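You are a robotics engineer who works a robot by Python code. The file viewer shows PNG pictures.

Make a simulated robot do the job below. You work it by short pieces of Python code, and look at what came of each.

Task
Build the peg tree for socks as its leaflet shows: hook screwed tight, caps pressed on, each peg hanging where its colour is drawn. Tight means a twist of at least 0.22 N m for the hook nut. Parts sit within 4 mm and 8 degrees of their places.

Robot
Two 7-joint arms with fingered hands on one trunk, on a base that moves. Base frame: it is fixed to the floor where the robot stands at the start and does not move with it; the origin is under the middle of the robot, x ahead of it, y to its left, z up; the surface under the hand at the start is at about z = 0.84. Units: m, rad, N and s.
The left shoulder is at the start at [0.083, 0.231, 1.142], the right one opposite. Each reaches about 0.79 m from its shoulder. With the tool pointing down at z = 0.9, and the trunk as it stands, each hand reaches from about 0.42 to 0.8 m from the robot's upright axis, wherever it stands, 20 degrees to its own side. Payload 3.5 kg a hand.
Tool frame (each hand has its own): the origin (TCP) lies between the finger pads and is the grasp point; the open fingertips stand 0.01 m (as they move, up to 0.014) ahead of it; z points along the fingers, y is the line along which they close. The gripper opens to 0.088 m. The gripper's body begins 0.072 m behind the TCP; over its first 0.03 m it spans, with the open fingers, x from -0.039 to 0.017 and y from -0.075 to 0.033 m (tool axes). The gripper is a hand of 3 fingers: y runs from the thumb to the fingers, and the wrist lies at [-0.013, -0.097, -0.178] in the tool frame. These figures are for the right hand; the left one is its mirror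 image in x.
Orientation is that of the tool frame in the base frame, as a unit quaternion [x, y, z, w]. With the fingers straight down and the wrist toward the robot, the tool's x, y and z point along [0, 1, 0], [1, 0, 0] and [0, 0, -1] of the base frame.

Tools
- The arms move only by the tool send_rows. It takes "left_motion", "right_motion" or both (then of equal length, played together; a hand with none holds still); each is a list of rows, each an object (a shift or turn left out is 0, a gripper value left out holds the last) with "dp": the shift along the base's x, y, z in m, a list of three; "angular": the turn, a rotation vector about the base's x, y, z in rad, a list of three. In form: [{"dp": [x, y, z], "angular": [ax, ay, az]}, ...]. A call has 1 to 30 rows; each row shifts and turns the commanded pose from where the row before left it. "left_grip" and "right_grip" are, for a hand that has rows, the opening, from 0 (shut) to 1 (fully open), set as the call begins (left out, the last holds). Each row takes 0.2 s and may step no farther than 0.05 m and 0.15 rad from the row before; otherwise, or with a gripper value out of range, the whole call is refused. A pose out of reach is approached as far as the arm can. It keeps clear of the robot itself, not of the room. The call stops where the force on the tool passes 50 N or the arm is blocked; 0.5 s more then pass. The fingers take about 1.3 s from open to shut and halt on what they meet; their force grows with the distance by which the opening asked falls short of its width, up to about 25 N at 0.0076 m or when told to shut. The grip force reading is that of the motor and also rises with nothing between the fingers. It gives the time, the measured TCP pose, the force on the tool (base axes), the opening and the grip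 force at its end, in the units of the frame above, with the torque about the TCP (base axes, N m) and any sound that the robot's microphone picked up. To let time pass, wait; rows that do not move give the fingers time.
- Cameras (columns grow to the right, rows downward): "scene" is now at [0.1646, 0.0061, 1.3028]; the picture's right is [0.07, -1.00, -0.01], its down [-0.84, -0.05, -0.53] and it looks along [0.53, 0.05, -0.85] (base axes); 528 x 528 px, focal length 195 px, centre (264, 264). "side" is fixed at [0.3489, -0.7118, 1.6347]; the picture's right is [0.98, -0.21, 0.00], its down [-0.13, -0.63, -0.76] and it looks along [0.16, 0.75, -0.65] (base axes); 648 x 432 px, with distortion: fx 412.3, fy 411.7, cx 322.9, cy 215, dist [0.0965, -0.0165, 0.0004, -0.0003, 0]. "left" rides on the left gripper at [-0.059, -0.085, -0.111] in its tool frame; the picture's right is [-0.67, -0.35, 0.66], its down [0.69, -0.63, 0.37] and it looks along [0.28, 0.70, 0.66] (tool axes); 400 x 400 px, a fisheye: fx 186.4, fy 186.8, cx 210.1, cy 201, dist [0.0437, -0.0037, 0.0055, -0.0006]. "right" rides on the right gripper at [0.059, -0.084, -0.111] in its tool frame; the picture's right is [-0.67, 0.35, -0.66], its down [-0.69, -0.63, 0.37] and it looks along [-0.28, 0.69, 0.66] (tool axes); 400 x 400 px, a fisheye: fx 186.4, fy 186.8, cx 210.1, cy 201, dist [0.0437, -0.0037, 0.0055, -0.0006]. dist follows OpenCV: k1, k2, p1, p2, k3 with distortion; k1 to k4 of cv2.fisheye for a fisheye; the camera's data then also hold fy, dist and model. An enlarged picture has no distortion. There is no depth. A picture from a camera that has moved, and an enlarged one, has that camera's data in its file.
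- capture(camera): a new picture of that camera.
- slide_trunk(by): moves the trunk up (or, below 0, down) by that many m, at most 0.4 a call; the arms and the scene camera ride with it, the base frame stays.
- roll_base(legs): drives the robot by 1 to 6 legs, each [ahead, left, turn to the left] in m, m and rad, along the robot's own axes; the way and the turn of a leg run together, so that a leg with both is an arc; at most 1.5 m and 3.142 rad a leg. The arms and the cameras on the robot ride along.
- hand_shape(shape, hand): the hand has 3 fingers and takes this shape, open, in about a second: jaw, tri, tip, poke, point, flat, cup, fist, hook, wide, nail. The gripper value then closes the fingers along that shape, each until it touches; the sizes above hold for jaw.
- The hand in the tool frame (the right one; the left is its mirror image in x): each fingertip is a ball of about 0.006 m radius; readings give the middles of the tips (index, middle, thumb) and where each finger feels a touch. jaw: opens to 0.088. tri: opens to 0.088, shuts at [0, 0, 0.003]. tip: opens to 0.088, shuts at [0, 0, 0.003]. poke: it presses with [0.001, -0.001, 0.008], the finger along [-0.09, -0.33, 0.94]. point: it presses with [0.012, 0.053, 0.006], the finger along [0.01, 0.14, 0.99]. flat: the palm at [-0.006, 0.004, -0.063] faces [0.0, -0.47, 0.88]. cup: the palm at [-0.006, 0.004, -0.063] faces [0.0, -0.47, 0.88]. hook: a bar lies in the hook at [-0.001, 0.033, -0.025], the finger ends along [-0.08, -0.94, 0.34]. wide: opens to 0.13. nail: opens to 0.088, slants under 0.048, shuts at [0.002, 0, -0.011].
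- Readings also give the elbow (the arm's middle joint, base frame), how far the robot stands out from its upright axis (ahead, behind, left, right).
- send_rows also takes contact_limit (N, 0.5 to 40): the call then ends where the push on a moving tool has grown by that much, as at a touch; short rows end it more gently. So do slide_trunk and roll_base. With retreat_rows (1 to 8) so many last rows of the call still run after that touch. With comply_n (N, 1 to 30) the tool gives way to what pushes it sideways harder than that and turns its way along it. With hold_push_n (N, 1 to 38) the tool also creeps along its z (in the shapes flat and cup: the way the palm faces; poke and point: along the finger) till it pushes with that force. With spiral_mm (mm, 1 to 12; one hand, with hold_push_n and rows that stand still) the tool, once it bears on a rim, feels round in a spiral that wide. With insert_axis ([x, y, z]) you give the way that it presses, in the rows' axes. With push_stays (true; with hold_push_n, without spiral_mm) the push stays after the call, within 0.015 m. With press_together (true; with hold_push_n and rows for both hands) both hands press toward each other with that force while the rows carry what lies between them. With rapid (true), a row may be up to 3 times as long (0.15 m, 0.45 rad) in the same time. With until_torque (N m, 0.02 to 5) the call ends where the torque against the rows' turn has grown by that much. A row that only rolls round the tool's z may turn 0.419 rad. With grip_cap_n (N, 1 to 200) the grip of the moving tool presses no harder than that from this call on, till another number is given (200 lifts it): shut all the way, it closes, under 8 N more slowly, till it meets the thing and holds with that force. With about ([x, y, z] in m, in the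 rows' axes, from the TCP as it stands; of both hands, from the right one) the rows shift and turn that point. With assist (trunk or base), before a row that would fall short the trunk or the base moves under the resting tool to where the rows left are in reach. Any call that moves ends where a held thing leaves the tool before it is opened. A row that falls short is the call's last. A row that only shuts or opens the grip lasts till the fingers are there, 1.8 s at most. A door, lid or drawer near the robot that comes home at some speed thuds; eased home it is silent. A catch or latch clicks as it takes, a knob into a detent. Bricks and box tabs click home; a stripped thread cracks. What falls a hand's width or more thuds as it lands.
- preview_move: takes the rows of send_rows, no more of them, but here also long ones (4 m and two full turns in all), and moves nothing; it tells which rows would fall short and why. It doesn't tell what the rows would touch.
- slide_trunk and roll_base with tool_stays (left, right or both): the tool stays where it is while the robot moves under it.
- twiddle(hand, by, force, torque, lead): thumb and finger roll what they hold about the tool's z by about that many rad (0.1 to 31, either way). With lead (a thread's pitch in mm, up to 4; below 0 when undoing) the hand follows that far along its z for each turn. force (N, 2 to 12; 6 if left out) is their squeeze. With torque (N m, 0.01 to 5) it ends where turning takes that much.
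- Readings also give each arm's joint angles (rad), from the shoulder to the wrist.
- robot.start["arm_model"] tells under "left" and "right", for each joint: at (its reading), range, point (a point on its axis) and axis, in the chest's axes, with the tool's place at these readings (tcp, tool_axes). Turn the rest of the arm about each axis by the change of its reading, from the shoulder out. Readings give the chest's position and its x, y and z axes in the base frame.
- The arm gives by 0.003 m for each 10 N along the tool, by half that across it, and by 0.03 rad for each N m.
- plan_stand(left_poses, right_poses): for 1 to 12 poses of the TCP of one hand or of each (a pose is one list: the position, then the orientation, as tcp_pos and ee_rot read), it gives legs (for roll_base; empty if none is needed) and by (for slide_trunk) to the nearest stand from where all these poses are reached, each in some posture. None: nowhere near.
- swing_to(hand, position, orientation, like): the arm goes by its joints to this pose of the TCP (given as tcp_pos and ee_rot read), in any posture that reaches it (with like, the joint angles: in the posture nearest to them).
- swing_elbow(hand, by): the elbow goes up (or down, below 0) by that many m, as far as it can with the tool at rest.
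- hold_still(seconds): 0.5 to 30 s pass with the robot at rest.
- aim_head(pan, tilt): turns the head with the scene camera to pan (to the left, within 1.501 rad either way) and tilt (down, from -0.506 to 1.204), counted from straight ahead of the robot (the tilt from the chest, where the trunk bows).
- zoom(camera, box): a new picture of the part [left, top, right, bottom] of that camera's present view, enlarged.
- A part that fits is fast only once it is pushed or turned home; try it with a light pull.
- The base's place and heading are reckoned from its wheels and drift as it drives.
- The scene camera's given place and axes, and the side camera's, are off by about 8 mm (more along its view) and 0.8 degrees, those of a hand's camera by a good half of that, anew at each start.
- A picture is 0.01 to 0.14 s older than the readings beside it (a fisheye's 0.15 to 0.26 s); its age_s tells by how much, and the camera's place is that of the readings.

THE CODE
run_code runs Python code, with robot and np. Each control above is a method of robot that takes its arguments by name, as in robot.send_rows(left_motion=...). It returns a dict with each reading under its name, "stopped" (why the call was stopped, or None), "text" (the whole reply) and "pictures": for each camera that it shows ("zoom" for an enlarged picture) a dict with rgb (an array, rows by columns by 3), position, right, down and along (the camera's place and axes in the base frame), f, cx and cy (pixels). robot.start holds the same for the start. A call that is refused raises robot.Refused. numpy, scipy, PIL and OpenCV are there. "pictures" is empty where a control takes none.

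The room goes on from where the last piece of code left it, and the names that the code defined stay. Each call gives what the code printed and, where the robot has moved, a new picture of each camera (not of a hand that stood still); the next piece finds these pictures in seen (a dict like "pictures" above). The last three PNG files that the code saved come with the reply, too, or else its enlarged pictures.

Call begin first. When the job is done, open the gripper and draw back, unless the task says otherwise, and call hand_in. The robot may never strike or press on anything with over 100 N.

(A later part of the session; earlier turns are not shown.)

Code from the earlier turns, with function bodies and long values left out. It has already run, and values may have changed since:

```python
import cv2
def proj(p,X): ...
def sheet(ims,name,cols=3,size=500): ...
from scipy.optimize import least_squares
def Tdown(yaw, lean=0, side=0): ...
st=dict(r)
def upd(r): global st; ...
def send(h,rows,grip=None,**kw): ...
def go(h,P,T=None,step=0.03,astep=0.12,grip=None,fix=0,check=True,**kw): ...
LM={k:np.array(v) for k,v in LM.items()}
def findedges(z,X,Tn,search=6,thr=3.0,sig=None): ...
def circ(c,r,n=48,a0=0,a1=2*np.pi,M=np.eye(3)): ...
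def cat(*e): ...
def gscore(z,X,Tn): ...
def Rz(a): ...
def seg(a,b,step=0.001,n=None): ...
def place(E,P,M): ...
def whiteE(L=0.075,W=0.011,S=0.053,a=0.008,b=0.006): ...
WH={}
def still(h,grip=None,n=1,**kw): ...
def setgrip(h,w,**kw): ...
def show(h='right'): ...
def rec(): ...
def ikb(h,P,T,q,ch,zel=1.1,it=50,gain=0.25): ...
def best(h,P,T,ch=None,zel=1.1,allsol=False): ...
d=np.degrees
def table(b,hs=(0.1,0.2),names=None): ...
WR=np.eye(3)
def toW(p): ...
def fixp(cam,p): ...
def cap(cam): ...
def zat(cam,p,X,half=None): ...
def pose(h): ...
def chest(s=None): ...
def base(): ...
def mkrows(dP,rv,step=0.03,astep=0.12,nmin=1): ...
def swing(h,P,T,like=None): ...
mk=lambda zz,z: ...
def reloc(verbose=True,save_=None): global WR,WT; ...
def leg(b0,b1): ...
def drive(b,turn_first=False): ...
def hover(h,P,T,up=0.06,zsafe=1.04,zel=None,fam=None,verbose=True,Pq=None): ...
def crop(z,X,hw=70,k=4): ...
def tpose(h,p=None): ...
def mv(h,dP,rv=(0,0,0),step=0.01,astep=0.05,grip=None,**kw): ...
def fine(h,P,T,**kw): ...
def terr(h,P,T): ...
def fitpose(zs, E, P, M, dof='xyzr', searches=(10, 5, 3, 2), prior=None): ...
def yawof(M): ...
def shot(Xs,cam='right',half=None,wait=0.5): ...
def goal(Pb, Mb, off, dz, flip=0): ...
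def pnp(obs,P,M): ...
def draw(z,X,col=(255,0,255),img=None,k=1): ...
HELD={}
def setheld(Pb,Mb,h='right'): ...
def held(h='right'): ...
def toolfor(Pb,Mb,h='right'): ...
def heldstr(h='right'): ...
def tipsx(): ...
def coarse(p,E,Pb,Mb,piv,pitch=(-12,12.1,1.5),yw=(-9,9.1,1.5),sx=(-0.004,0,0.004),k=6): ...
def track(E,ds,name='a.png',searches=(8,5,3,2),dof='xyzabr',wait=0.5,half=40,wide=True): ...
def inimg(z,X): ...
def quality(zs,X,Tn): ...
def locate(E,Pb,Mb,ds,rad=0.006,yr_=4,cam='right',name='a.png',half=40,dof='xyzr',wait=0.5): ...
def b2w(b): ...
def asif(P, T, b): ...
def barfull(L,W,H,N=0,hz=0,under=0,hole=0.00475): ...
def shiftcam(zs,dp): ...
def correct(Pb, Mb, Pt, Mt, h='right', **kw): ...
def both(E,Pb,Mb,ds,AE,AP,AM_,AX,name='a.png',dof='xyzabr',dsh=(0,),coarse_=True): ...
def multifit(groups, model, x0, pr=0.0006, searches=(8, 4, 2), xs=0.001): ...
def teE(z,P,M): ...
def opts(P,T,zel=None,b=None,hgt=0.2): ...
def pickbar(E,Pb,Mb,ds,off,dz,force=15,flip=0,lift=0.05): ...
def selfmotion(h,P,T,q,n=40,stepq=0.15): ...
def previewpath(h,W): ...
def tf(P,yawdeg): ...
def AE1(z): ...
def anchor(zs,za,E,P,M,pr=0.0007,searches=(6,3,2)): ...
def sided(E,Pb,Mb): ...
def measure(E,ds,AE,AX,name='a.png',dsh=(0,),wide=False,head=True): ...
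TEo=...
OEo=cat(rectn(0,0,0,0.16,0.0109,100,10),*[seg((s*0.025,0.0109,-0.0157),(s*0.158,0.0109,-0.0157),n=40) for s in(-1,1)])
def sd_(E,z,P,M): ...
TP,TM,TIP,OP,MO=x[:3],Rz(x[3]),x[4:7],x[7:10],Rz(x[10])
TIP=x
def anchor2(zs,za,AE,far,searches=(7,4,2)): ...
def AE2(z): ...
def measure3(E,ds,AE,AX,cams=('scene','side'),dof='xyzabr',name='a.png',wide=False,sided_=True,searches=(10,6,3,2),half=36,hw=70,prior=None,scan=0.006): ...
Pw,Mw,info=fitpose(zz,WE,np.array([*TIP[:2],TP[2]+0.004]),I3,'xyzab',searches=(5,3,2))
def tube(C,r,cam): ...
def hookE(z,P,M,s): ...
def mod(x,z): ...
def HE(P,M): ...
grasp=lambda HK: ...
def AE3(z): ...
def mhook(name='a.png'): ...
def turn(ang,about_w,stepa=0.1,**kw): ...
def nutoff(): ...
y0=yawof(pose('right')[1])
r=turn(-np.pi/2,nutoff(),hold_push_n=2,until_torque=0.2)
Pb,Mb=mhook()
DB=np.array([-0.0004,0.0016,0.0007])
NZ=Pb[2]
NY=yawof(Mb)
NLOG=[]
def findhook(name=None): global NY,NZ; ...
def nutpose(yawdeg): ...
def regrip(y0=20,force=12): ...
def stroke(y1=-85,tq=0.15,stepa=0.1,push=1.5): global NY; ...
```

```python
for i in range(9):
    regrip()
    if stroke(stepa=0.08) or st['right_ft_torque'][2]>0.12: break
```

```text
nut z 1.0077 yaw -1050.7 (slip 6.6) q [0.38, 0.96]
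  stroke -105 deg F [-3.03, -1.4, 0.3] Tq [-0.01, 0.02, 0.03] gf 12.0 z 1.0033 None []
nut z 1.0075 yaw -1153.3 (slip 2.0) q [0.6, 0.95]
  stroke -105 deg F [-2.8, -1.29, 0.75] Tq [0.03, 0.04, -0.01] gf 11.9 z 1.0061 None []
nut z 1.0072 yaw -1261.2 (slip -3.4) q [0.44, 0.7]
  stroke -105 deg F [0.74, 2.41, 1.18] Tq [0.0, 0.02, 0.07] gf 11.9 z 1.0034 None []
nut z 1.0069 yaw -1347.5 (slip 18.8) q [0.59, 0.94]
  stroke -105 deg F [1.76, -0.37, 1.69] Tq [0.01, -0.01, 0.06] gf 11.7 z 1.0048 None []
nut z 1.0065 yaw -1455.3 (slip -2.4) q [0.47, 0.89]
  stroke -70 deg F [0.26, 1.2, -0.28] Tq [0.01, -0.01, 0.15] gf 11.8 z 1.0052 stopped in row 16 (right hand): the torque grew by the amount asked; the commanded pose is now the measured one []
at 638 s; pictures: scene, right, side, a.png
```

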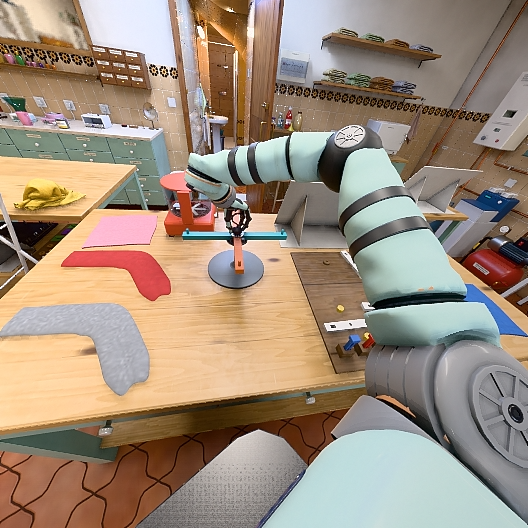

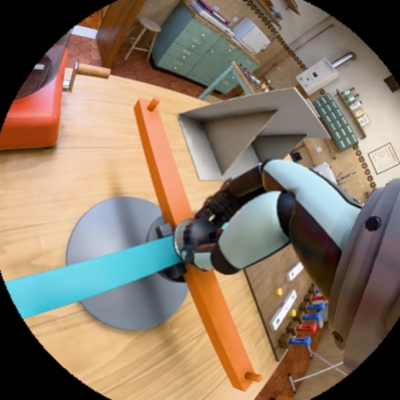

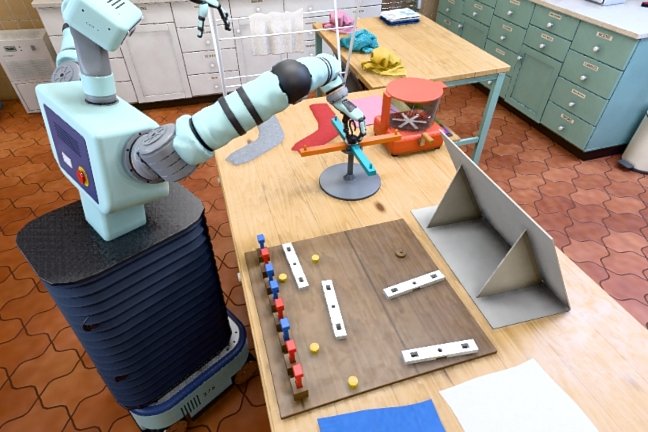

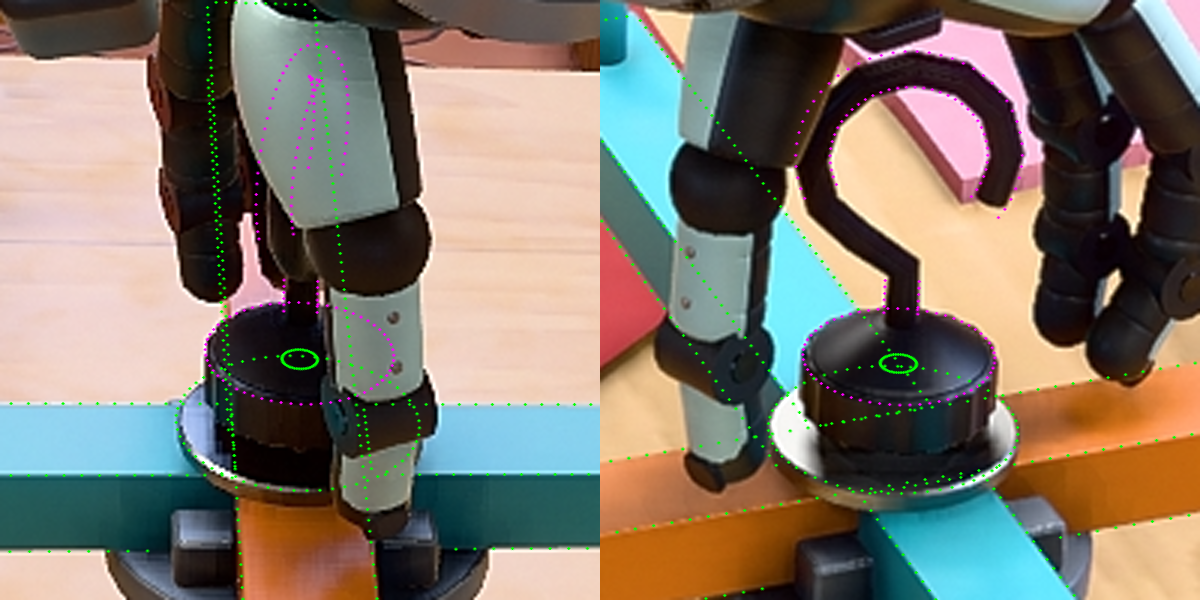

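```python
def meanft(h='right',n=8):
    F=[];Q=[]
    for i in range(n): upd(robot.hold_still(seconds=0.5)); F.append(st[h+'_force']); Q.append(st[h+'_ft_torque'])
    return WR@np.mean(F,0),WR@np.mean(Q,0)
def treeyaw():
    sc=cap('scene'); zs=[zat('scene',sc,TP+s*0.1*TM[:,0]) for s in(-1,1)]
    P,M,info=fitpose(zs,sided(TEo,TP,TM),TP,TM,'xyr',searches=(10,5,3,2)); return np.round((P-TP)[:2]*1e3,1),round(d(yawof(M)),2),info['med']
setgrip('right',0.06); P,T=nutpose(0); go('right',P+[0,0,0.0005],T,step=0.01); findhook(); P,T=nutpose(0); fine('right',P,T,step=0.003)
F0,Q0=meanft(); print('zero',F0,Q0,treeyaw())
setgrip('right',0,grip_cap_n=12); still('right',0,n=3,grip_cap_n=25); show()
tot=0
for i in range(14):
    P,T0=tpose('right'); off=(TIP-DB-P)*[1,1,0]
    r=turn(-np.radians(4),off,0.035,until_torque=0.15); tot+=4
    F,Q=meanft(n=4); tq=(Q-Q0)[2]-np.cross(off,F-F0)[2]
    print(tot,'tq %.3f'%tq,'F',np.round(F,1),'gf',st['right_gripper_force'],r['stopped'],tipsx(),treeyaw() if i%3==2 else '',[l for l in r['text'].split('\n') if 'sound' in l or 'heard' in l])
    if tq>0.31: break
```

```text
nut z 1.0064 yaw -1514.7 (slip 10.8) q [0.57, 0.96]
zero [ 0.0377 -0.0373 -0.0625] [ 0.01    0.0038 -0.005 ] (array([ 1.6, -0.7]), np.float64(94.99), 0.3)
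tcp [0.657, 0.325, 1.0047] F [1.0, 1.8, 0.5] Tq [-0.07, -0.16, 0.05] w 0.0191 gf 25.1 tips [[0.0059, 0.0148, 0.0031], [-0.0102, 0.0171, 0.0039], [-0.0001, -0.0199, 0.0026]] q [2.1, 1.264, -1.969, 1.719, -2.224, 1.332, -1.988] elbow [0.4437, 0.0547, 1.2585] stop None
   left_mean force: [0.08, -0.07, 0.0]
   right_mean force: [1.48, 1.01, 0.91]
   right_touch: [[0.0039, 0.012, 0.0022], [-0.0068, 0.016, 0.01], [0.0, -0.0172, 0.0027]]
   right joints allow a turn about the tool's z of: [1.92, -0.698]
4 tq 0.189 F [0.1 3.4 0.5] gf 25.1 None (6.5 13.5 3.0) (-10.0 15.6 4.2) (-0.4 -19.6 1.5) gf 25.1  []
8 tq 0.241 F [ 1.1  2.6 -0.2] gf 25.1 None (6.5 13.5 3.0) (-8.9 14.9 4.5) (-0.2 -19.6 2.6) gf 25.1  []
12 tq 0.301 F [-0.9  3.2  0.1] gf 25.2 None (6.5 13.5 3.0) (-8.9 14.9 4.5) (-0.2 -19.6 2.6) gf 25.2 (array([ 1.4, -0.1]), np.float64(94.73), 0.35) []
16 tq 0.255 F [0.4 2.9 1.8] gf 25.4 None (6.5 13.5 3.0) (-8.9 14.9 4.5) (1.0 -20.3 2.5) gf 25.4  []
20 tq 0.191 F [0.5 2.6 1.1] gf 24.9 None (5.9 9.0 3.2) (-10.3 14.6 2.5) (2.9 -18.1 2.2) gf 24.9  []
24 tq 0.092 F [0.3 4.  0.4] gf 24.8 None (5.9 9.0 3.2) (-10.5 15.8 3.6) (0.2 -19.1 2.1) gf 24.8 (array([ 1.5, -0.4]), np.float64(94.58), 0.23) []
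28 tq 0.141 F [-2.2  1.6 -0. ] gf 24.8 None (5.6 8.8 1.9) (-8.6 16.5 4.8) (0.0 -19.9 2.0) gf 24.8  []
32 tq 0.276 F [-1.1  4.9 -0.1] gf 25.4 None (5.7 11.3 2.3) (-6.9 17.3 4.5) (-0.2 -19.8 1.7) gf 25.4  []
36 tq 0.277 F [-0.9  3.3  0.2] gf 25.3 None (5.7 11.3 2.3) (-8.7 15.9 4.1) (1.6 -20.0 0.8) gf 25.3 (array([ 1.3, -0.7]), np.float64(94.03), 0.22) []
40 tq 0.260 F [0.3 3.5 0.7] gf 25.5 None (3.3 10.9 3.3) (-8.7 15.9 4.1) (1.2 -18.5 2.0) gf 25.5  []
44 tq 0.200 F [0.1 3.1 0.8] gf 24.7 None (6.1 10.1 3.3) (-8.7 15.9 4.1) (0.0 -18.7 2.1) gf 24.7  []
48 tq 0.313 F [0.2 3.1 0.6] gf 24.8 None (5.4 10.9 3.3) (-8.6 16.1 4.0) (0.3 -19.2 1.7) gf 24.8 (array([1.4, 0.1]), np.float64(93.82), 0.19) []
at 683 s; pictures: scene, right, side, 1584_zoom.png, 1604_zoom.png, 1605_zoom.png
```

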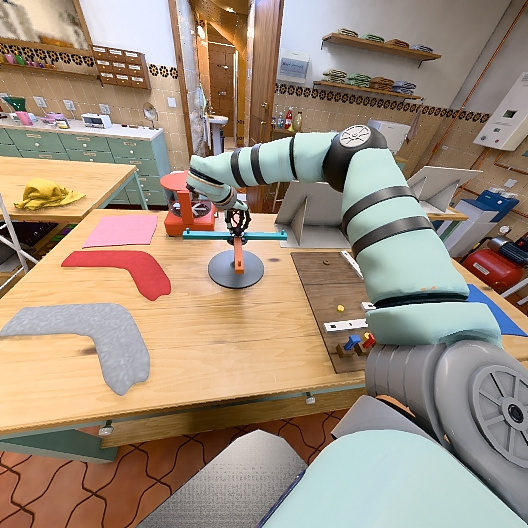

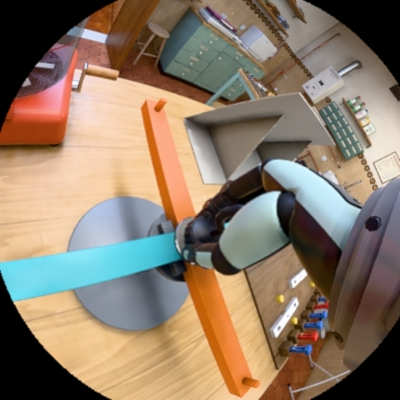

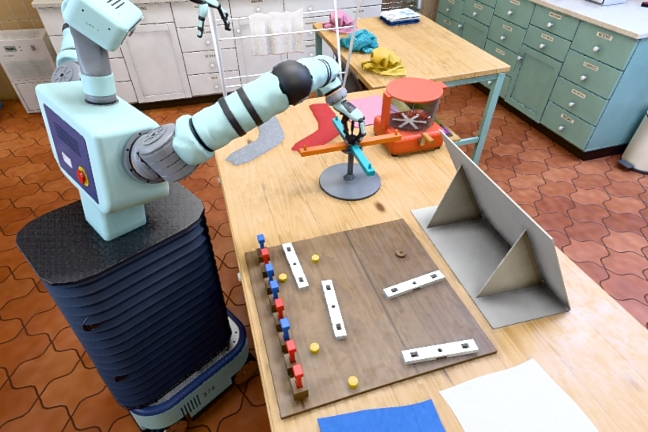

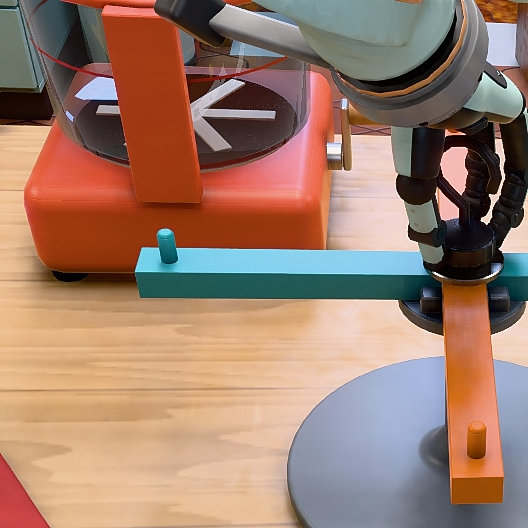

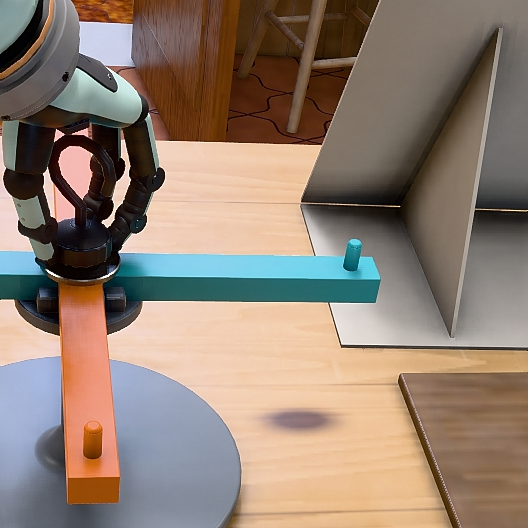

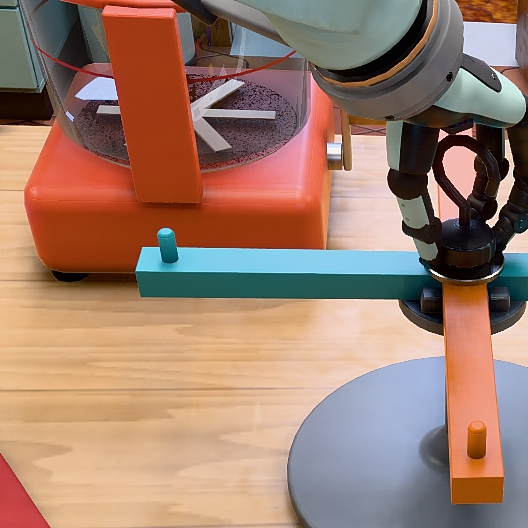

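```python
setgrip('right',0.06); mv('right',(0,0,0.075),step=0.008)
def treefit(name='a.png',hand=True):
    global TP,TM,OP,MO,TIP,Pw
    G=[]
    if hand: G.append(shot([TP+0.06*MO[:,0],TP+0.13*MO[:,0],TP-0.1*MO[:,0],TP+0.06*TM[:,0],TP+0.13*TM[:,0]],half=36))
    G.append(shot([TP,TP+0.1*TM[:,0],TP-0.1*TM[:,0],TP-0.1*MO[:,0]],'scene')); G.append(shot([TP-0.05*TM[:,0],TP+0.08*MO[:,0],TP-0.08*MO[:,0]],'side',wait=0))
    def mod(x,z): return cat(sd_(TEo,z,x[:3],Rz(x[3])),sd_(OEo,z,np.r_[x[4:6],x[2]],Rz(x[6])))
    g=[np.r_[TP,yawof(TM)+t,OP[:2],yawof(MO)+t] for t in np.radians(np.arange(-5,5.1,0.5))]
    x0=g[int(np.argmax([sum(gscore(z,*mod(x,z)).mean() for gg in G for z in gg) for x in g]))]
    x=multifit(G,mod,x0,searches=(6,4,2)); dP=(x[:3]+np.r_[x[4:6],x[2]]-TP-OP)/2; TIP=TIP+dP; Pw=Pw+dP
    TP,TM,OP,MO=x[:3],Rz(x[3]),np.r_[x[4:6],x[2]],Rz(x[6]); print('tree',TP,OP,d(x[[3,6]]))
    if name: sheet([cv2.resize(draw(c_,mod(x,c_)[0]),(400,400)) for c_ in ([G[0][0],G[0][3]] if hand else [])+[crop(G[-2][0],TP,130,2),crop(G[-1][0],TP,130,2)]],name,cols=4)
treefit('b.png'); NY-=np.radians(10); findhook('a.png')
```

```text
offsets [[1.2, 0.8, -0.0], [-0.1, -0.0, -1.1], [0.0, -1.5, 0.1]] [np.float64(0.91), np.float64(0.82), np.float64(0.89)]
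tree [0.658  0.3265 0.9887] [0.6578 0.3268 0.9887] [93.9338  4.2818]
nut z 1.0061 yaw -1545.6 (slip -20.9) q [0.75, 0.74]
at 688 s; pictures: scene, right, side, b.png, a.png
```

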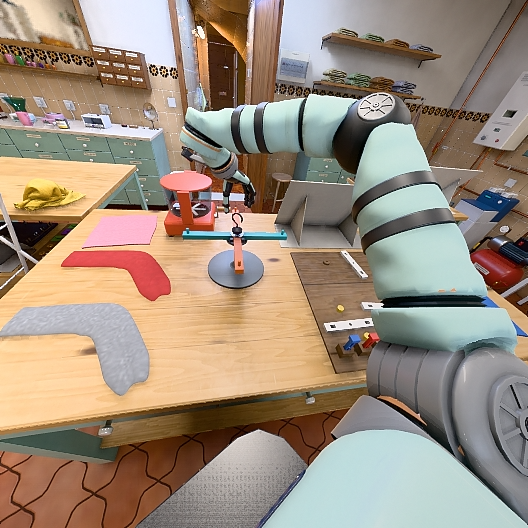

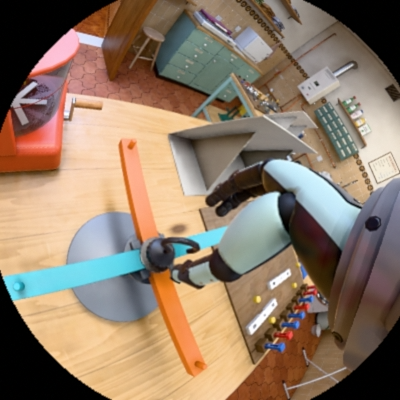

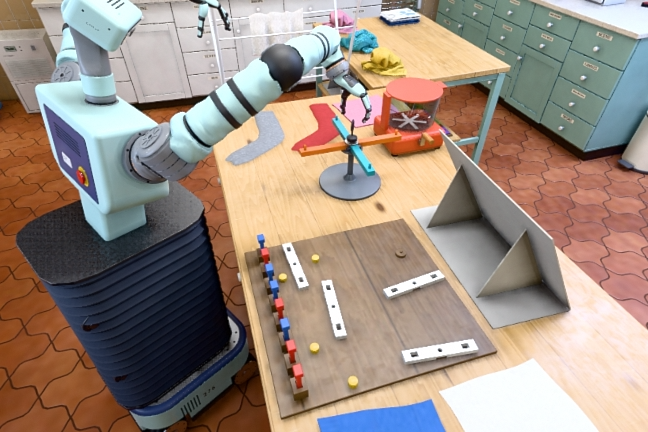

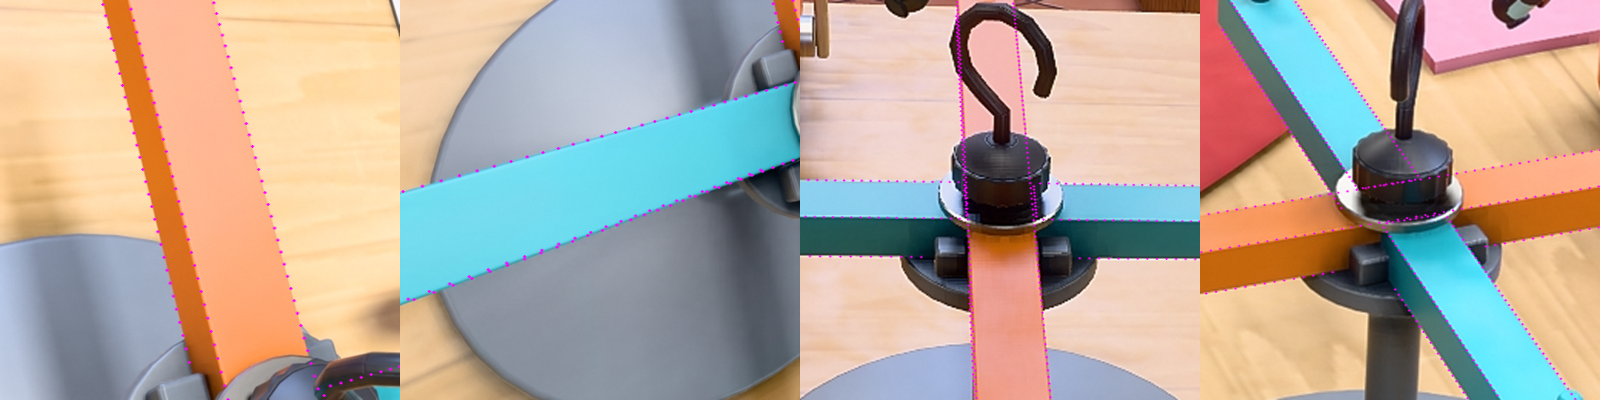

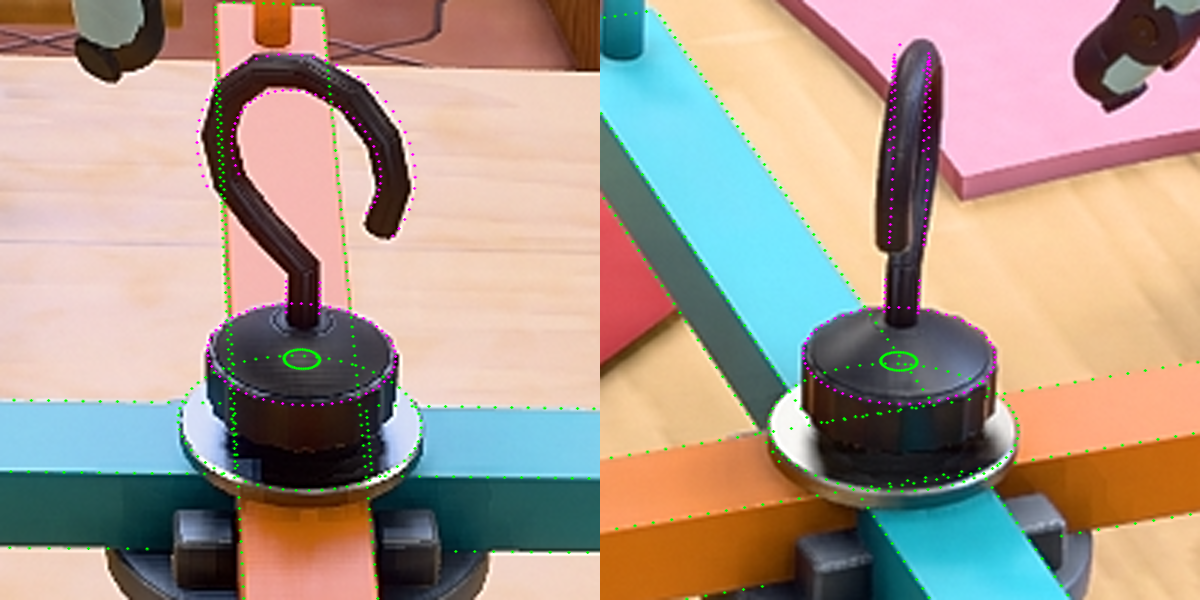

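```python
NP=np.r_[TIP[:2],NZ]
def hookyaw(free=False,rng_=9):
    global NY,NP
    zs=[]
    for cam in('scene','side'):
        z=zat(cam,cap(cam),NP+[0,0,0.01]); anchor2([z],[z],AE3,True); zs.append(z)
    G_=[(NP,Rz(NY+np.radians(t))) for t in np.arange(-rng_,rng_+0.1,1.5)]
    s=[sum(gscore(z,*place(HE(*g)(z),*g)).mean() for z in zs) for g in G_]; P,M=G_[int(np.argmax(s))]
    for it in range(2): P,M,info=fitpose(zs,HE(P,M),P,M,'xyzr' if free else 'r',searches=(3,2))
    NY+=(yawof(M)-NY+np.pi)%(2*np.pi)-np.pi; NP=P
    return round(float(d(NY))%360-360,1),[float(quality([z],*place(HE(P,M)(z),P,M))) for z in zs],zs
print(hookyaw(True,15)[:2],NP)
P,T=nutpose(15); go('right',P+[0,0,0.07],T,step=0.01); go('right',P,T,step=0.008,contact_limit=4); fine('right',P,T,step=0.003)
F0,Q0=meanft(); print('zero',F0,Q0,hookyaw()[:2])
setgrip('right',0,grip_cap_n=12); still('right',0,n=3,grip_cap_n=22); F,Q=meanft(n=3); print('gripped',Q,hookyaw()[:2])
tot=0; n_ok=0
for i in range(12):
    P,T0=tpose('right'); off=(TIP-DB-P)*[1,1,0]
    r=turn(-np.radians(3),off,0.03,until_torque=0.15); tot+=3
    F,Q=meanft(n=4); tq=(Q-Q0)[2]-np.cross(off,F-F0)[2]; hy=hookyaw()
    print(tot,'tq %.3f'%tq,'F',np.round(F,1),'nut',hy[:2],r['stopped'],tipsx(),[l for l in r['text'].split('\n') if 'sound' in l or 'heard' in l])
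    n_ok+=tq>0.32
    if tq>0.37 or n_ok>=3: break
sheet([draw(c_,place(HE(NP,Rz(NY))(c_),NP,Rz(NY))[0]) for c_ in [crop(z,NP+[0,0,0.01],100,3) for z in hy[2]]],'a.png')
```

```text
(-115.3, [0.99, 0.89]) [0.6581 0.3267 1.006 ]
zero [-0.3761  0.2106 -0.075 ] [-0.0062 -0.0038 -0.01  ] (-115.1, [0.55, 0.93])
gripped [ 0.0033  0.0067 -0.0133] (-115.0, [0.49, 0.87])
3 tq 0.030 F [-1.2  3.5 -0.2] nut (-114.9, [0.51, 0.85]) None (3.5 14.4 3.6) (-8.9 14.4 3.2) (-0.7 -19.8 1.5) gf 22.4 []
6 tq 0.161 F [-3.   4.5  0.1] nut (-115.1, [0.59, 0.91]) None (3.5 14.4 3.6) (-10.2 15.1 3.6) (-1.1 -19.8 2.3) gf 21.9 []
9 tq 0.188 F [-0.2  4.6 -0.2] nut (-115.3, [0.6, 0.91]) None (6.5 13.4 2.8) (-8.3 16.0 3.4) (-1.5 -20.6 2.0) gf 21.8 []
12 tq 0.258 F [-0.4  4.8 -0.2] nut (-115.5, [0.55, 0.93]) None (6.5 13.4 2.8) (-8.0 16.0 3.6) (-0.5 -19.8 2.2) gf 21.8 []
15 tq 0.329 F [-1.6  3.   0.1] nut (-116.3, [0.57, 0.89]) None (6.5 13.4 2.8) (-8.0 16.0 3.6) (-0.5 -19.8 2.2) gf 21.9 []
18 tq 0.364 F [-2.2  5.3  0.3] nut (-116.9, [0.57, 0.9]) None (6.5 13.4 2.8) (-8.0 16.0 3.6) (1.6 -20.1 1.7) gf 21.9 []
21 tq 0.366 F [-1.5  5.1  0.3] nut (-120.4, [0.59, 0.92]) None (6.5 13.4 2.8) (-8.7 15.9 3.3) (1.4 -20.3 2.7) gf 21.9 []
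at 723 s; pictures: scene, right, side, a.png
```

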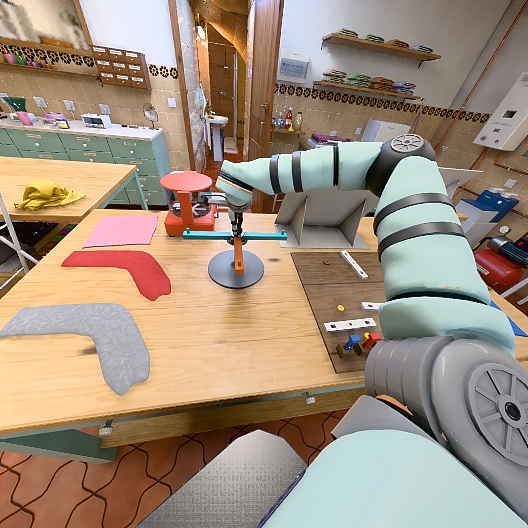

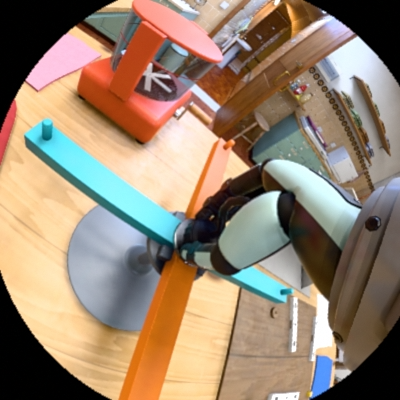

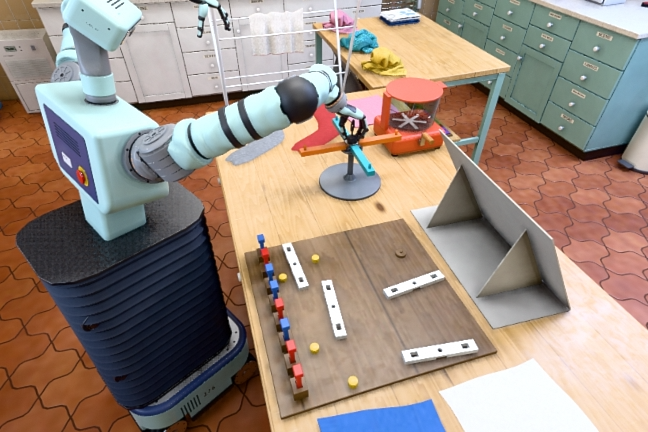

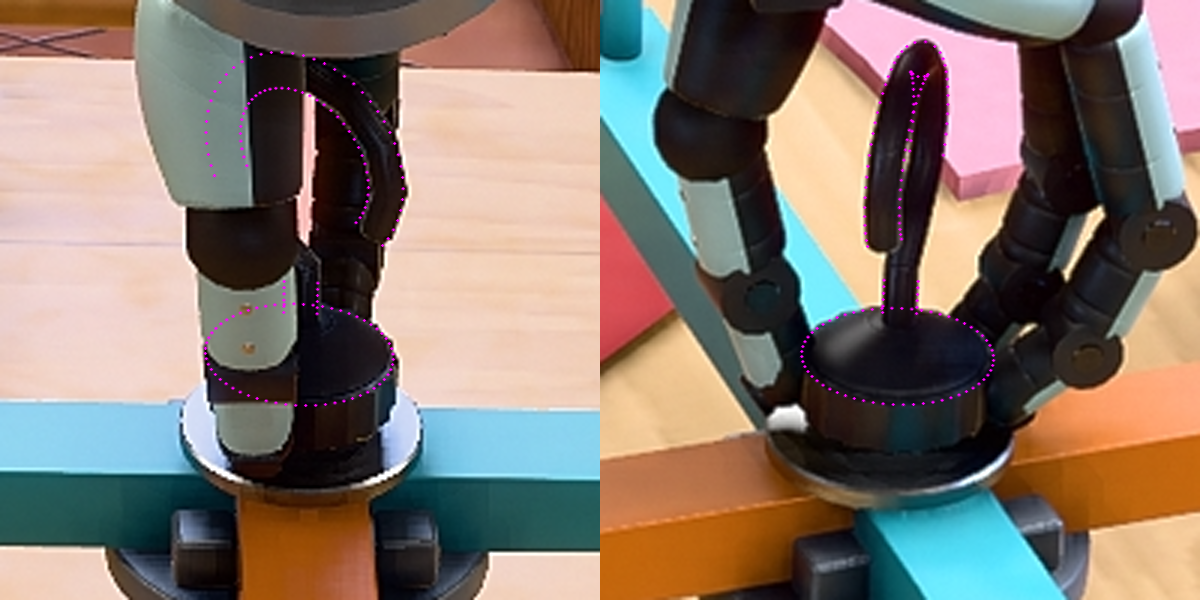

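```python
setgrip('right',0.06); mv('right',(0,0,0.09),step=0.008)
treefit(None); print(hookyaw(True,15)[:2],NP)
def ends():
    return dict(L=(TP+0.145*TM[:,0],yawof(TM)-np.pi/2),R=(TP-0.145*TM[:,0],yawof(TM)-np.pi/2),far=(OP+0.145*MO[:,0],yawof(MO)+np.pi/2),near=(OP-0.145*MO[:,0],yawof(MO)+np.pi/2))
for k,(P,a) in ends().items():
    for fl in (0,np.pi):
        T=Tdown(a-np.pi/2+fl); print(k,P,round(d(a-np.pi/2+fl))); opts(P-0.025*T[:,0]+[0,0,0.02],T,zel=1.15)
for k,y in(('w3',-80),('w4',-92)):
    T=Tdown(np.radians(y)); print(k); opts(LM[k]-0.025*T[:,0],T)
```

```text
offsets [[1.2, 2.8, 1.3], [0.0, 2.0, -1.4], [-0.0, -0.0, -0.0]] [np.float64(0.94), np.float64(0.83), np.float64(0.9)]
tree [0.6581 0.3286 0.9884] [0.658  0.3286 0.9884] [93.905   4.2104]
(-119.3, [0.99, 0.93]) [0.6583 0.3285 1.0057]
L [0.6482 0.4733 0.9884] -86
L [0.6482 0.4733 0.9884] 94
   0.44 [ 1.84  0.77 -1.72  0.64 -0.99  1.33  1.76] [0.47 0.2  1.19]
   0.31 [ 1.66  0.74 -1.12  0.64  2.41 -1.51 -0.44] [0.47 0.2  1.15]
   0.16 [ 2.02  0.68 -2.41  0.64 -2.69 -1.27 -0.88] [0.45 0.22 1.22]
   0.10 [1.67 0.18 1.13 0.64 2.15 2.14 1.13] [0.43 0.3  1.12]
R [0.668  0.1839 0.9884] -86
   0.50 [ 2.09  1.26 -2.06  1.47 -2.26  2.25 -1.44] [0.45 0.06 1.26]
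   0.24 [ 1.89  1.3  -1.73  1.48  2.55 -2.51 -2.77] [0.46 0.05 1.23]
   0.13 [ 1.87 -0.13  1.71  1.48 -1.58 -1.72  1.59] [0.36 0.37 1.14]
R [0.668  0.1839 0.9884] 94
   0.62 [ 1.71  1.49 -1.67  1.08 -1.03  1.5   1.4 ] [ 0.44 -0.01  1.2 ]
   0.21 [ 1.22  1.41 -0.82  1.06  2.65 -1.74 -0.6 ] [ 0.45 -0.02  1.14]
   0.02 [ 2.15  1.36 -2.51  1.06 -2.84 -1.38 -1.18] [0.44 0.02 1.26]
far [0.8026 0.3393 0.9884] 4
   0.58 [ 1.8   1.02 -1.69  0.86  1.82 -1.18  1.13] [0.48 0.12 1.2 ]
   0.36 [ 1.87  1.01 -1.85  0.86 -1.83  1.11 -2.64] [0.48 0.13 1.21]
far [0.8026 0.3393 0.9884] 184
near [0.5134 0.318  0.9884] 4
   0.19 [ 2.1   1.49 -1.81  2.32 -2.44  1.65 -1.85] [ 0.43 -0.    1.26]
   0.19 [ 1.9   1.5  -1.56  2.32  1.73 -1.76  2.3 ] [ 0.44 -0.01  1.23]
near [0.5134 0.318  0.9884] 184
   0.76 [ 1.92  1.07 -1.74  1.36 -1.34  2.1   0.35] [0.47 0.11 1.23]
   0.08 [ 2.26  0.92 -2.38  1.35 -2.78 -1.9  -1.77] [0.44 0.16 1.29]
w3
   0.61 [ 1.24  1.77 -1.69  1.39 -2.26  1.43 -1.52] [ 0.39 -0.1   1.18]
   0.55 [ 1.16  1.77 -1.59  1.39  1.71 -1.45  2.45] [ 0.39 -0.1   1.18]
   0.53 [ 0.41  1.69 -0.64  1.37  1.64 -1.66  2.47] [ 0.38 -0.12  1.14]
   0.06 [-1.09  2.35  0.2   1.24  2.1  -1.02  2.26] [ 0.41 -0.03  1.22]
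w4
   0.58 [ 0.84  1.69 -1.53  0.78  1.99 -1.22  1.96] [ 0.39 -0.1   1.14]
   0.58 [ 0.9   1.69 -1.61  0.78 -1.79  1.2  -1.85] [ 0.39 -0.1   1.15]
   0.56 [ 0.34  1.62 -0.66  0.76  1.71 -1.42  2.01] [ 0.37 -0.12  1.12]
   -0.01 [ 0.72  0.95  1.34  0.78 -0.31 -1.65  1.36] [ 0.42 -0.03  1.  ]
at 729 s; pictures: scene, right, side, 1752_zoom.png, 1754_zoom.png, 1756_zoom.png
```

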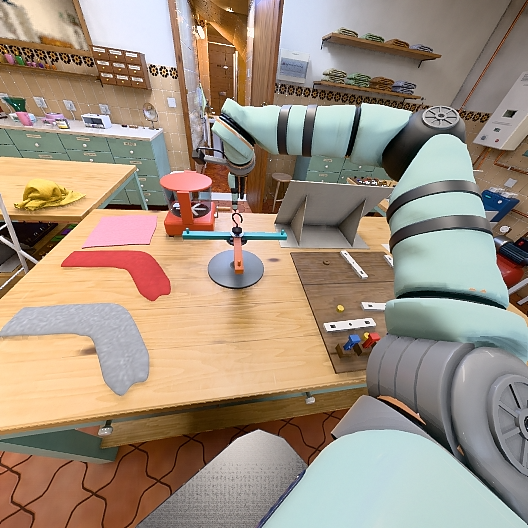

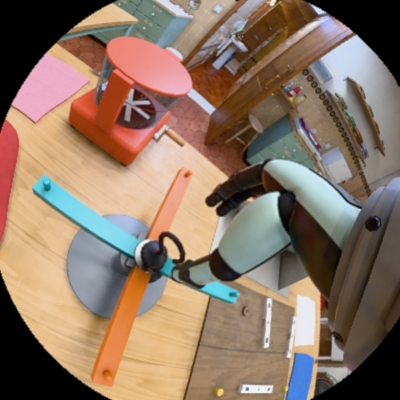

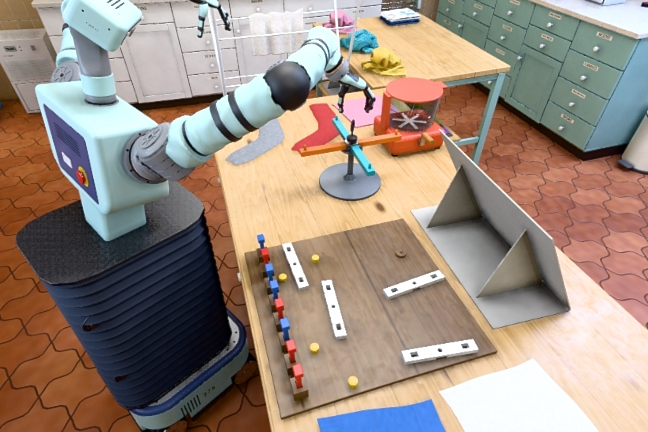

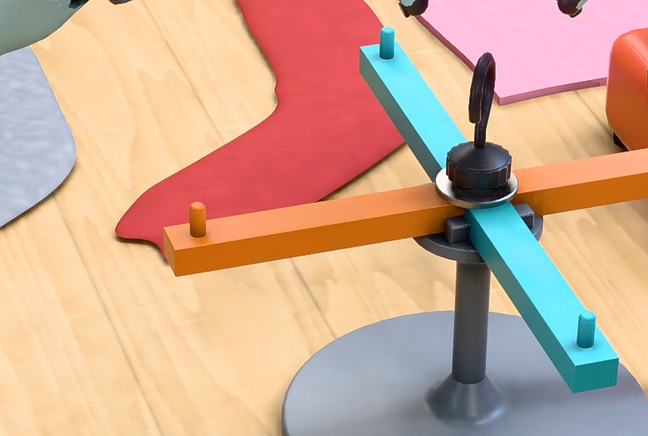

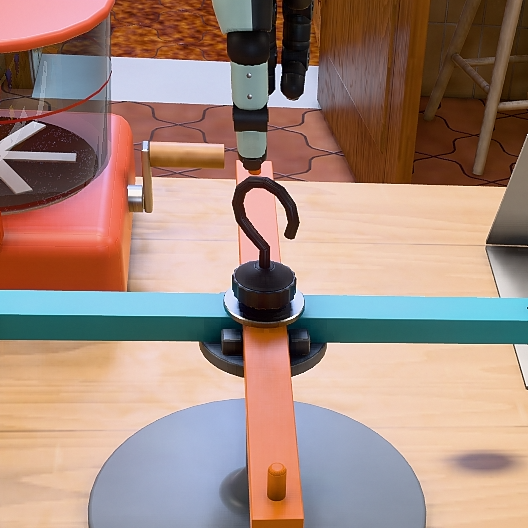

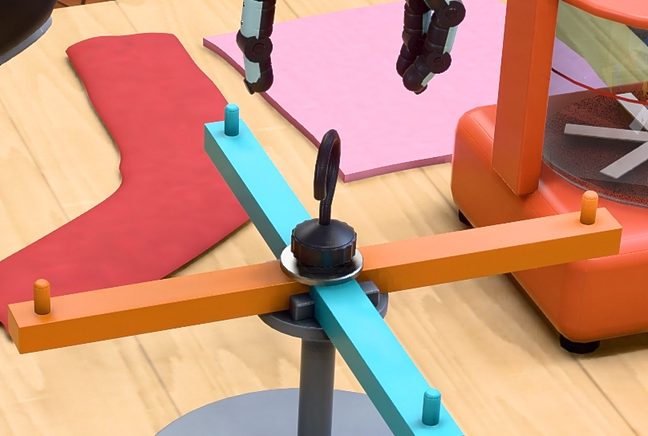

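```python
def fitmodel(zs,model,x0,searches=(10,6,3,2),prior=None,scale=1e-3):
    x=np.array(x0,float); x00=x.copy()
    for s in searches:
        E=[]
        for z in zs:
            X,Tn=model(x,z)[:2]; E.append(findedges(z,X,Tn,s))
        nr=sum(int(e[2].sum()) for e in E)
        def f(x):
            o=[(np.sum((np.atleast_2d(proj(z,model(x,z)[0]))-m)*n,1))[ok] for z,(m,n,ok) in zip(zs,E)]
            if prior is not None: o.append(np.tile((x-x00)/np.array(prior)/10,100))
            return np.concatenate(o)
        if nr<3 and prior is None: return x,dict(inl=0,n=0,med=9)
        o=least_squares(f,x,loss='cauchy',f_scale=max(0.7,s/4),x_scale=scale); x=o.x
    rr=np.abs(o.fun[:nr]); N=sum(len(e[2]) for e in E)
    return x,dict(inl=round(float((rr<1).sum()/N),2),n=int((rr<1).sum()),med=round(float(np.median(rr)),2) if nr else 9)
reloc(); treefit(None); print(hookyaw(True,6)[:2],NP)
def studE(z,P,h=0.0145,r=0.004,z0=0.0):
    C=P+np.outer(np.linspace(z0+0.001,h-0.0025,10),[0,0,1]); v=z['position']-P; a=np.arctan2(v[1],v[0])
    e=[tube(C,r,z['position']),circ(P+[0,0,z0],r,12,a-1.3,a+1.3)]
    return cat(*e)
ims=[]
sc=cap('scene'); sd=cap('side'); STUD={}
for k,(P,a) in ends().items():
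    zz=[]
    for cam,p in(('scene',sc),('side',sd)):
        z=zat(cam,p,(P+TP)/2); anchor2([z],[z],lambda z:cat(sd_(TEo,z,TP,TM),sd_(OEo,z,OP,MO)),True); zz.append(z)
    x,info=fitmodel(zz,lambda x,z:studE(z,np.r_[x,P[2]]),P[:2],searches=(4,2)); STUD[k]=np.r_[x,P[2]]; print(k,(STUD[k]-P)*1e3,np.linalg.norm(STUD[k]-TP),info)
    ims+=[draw(c_,cat(studE(c_,STUD[k]),circ(STUD[k]+[0,0,0.0145],0.003,12))[0]) for c_ in [crop(z,P+[0,0,0.005],40,5) for z in zz]]
sheet(ims,'a.png',cols=4)
```

```text
reloc mm,deg [-0.1  0. ] -0.0 {'inl': 0.21, 'n': 1741, 'med': 0.33} base [-0.0181  0.272   0.5621]
offsets [[1.1, -2.0, 1.2], [-0.5, 1.1, -0.9], [-0.2, -0.0, -0.0]] [np.float64(0.56), np.float64(0.82), np.float64(0.89)]
tree [0.6577 0.3275 0.9888] [0.6575 0.3278 0.9888] [93.9066  4.212 ]
(-119.3, [0.99, 0.93]) [0.6578 0.3276 1.0062]
L [-0.4491  0.1336  0.    ] 0.1451645278577719 {'inl': 0.81, 'n': 52, 'med': 0.42}
R [ 0.2421 -0.3845  0.    ] 0.14540026816067406 {'inl': 1.0, 'n': 64, 'med': 0.17}
far [0.1765 0.1046 0.    ] 0.1449843936873113 {'inl': 0.81, 'n': 52, 'med': 0.33}
near [-0.2738  0.0299  0.    ] 0.14547111167344937 {'inl': 1.0, 'n': 64, 'med': 0.25}
at 730 s; pictures: scene, side, a.png
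```

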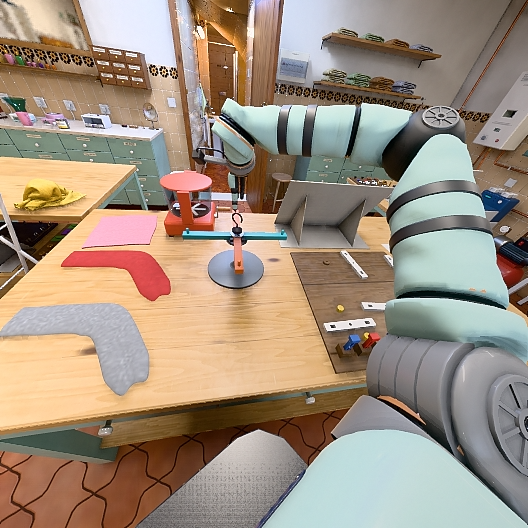

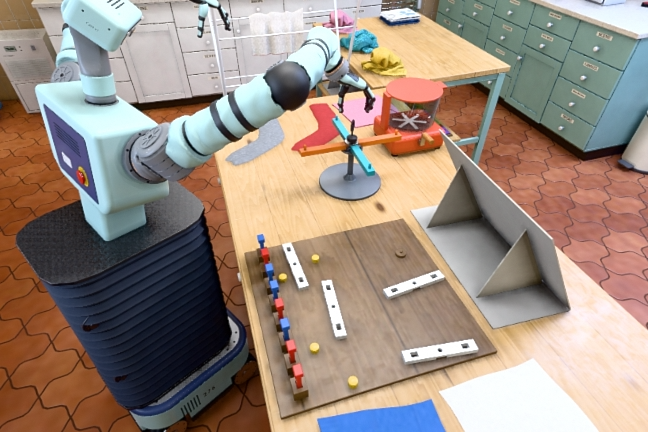

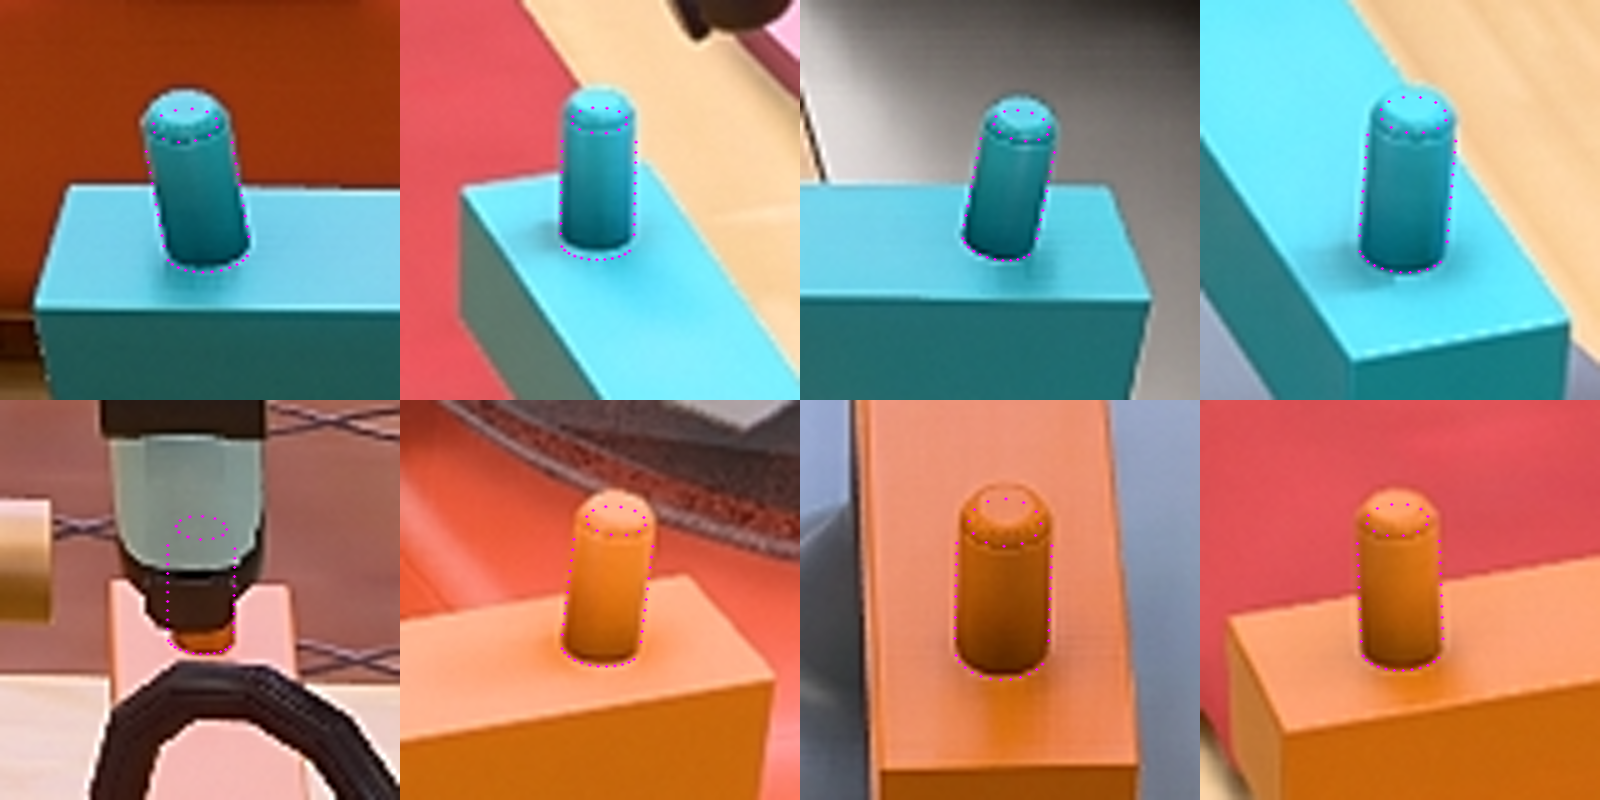

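```python
WHE=whiteE(0.0775,0.0119,0.0546,0.0078,0.0053)
WHE2=cat(WHE,*[seg((s*0.014,0.0119,-0.0117),(s*0.076,0.0119,-0.0117),n=30) for s in(-1,1)])
DW=(0,0.055,-0.06)
go('right',(0.66,0.3,1.13),Tdown(np.radians(-30)),step=0.015); go('right',(0.66,0.05,1.08),Tdown(np.radians(-50)),step=0.02)
setgrip('right',0.038)
Pb=np.array([*WH['w3'][:2],0.861]); Mb=Rz(WH['w3'][3]); Pg,T=goal(Pb,Mb,0.025,-0.0015)
go('right',Pg+[0,0,0.13],T,step=0.02); go('right',Pg+[0,0,0.05],T,step=0.012); show()
Pb,Mb,ql=locate(WHE,Pb,Mb,DW,name='b.png'); assert ql>0.6
pickbar(WHE,Pb,Mb,DW,0.025,-0.0015,force=13)
Pb,Mb,zs,info=track(WHE2,DW); print(tipsx())
```

```text
tcp [0.6596, -0.1375, 0.9072] F [0.4, 0.0, 0.2] Tq [-0.01, 0.0, 0.01] w 0.0374 gf 0.0 tips [[0.0049, 0.025, 0.0034], [-0.009, 0.0245, 0.0048], [-0.0001, -0.0264, 0.0015]] q [1.944, 1.829, -2.323, 1.424, -2.251, 1.501, -1.599] elbow [0.3709, -0.0951, 1.2122] stop None
   right joints allow a turn about the tool's z of: [1.047, -1.222]
located [ 0.6882 -0.1302  0.8612] yaw 10.29 q 0.81 0.17
located [ 0.6885 -0.1309  0.8612] yaw 10.38 q 0.75 0.17
at grasp (array([ 2.2,  1.7, -0.3]), array([-0.03, -0.36,  0.04]))
(4.4 13.5 2.9) (-9.6 12.8 3.2) (1.3 -17.5 1.9) gf 13.3
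held off [23.9 -0.8 -0.9] rot [ 0.69  1.7  -3.4 ] {'inl': 0.22, 'n': 202, 'med': 0.25} at [ 0.6864 -0.1311  0.91  ] tilt [ 1.39 -0.41] yaw 7.03
(4.4 13.5 2.9) (-9.2 13.2 3.0) (-0.2 -17.9 2.2) gf 13.1
at 750 s; pictures: scene, right, side, b.png, a.png
```

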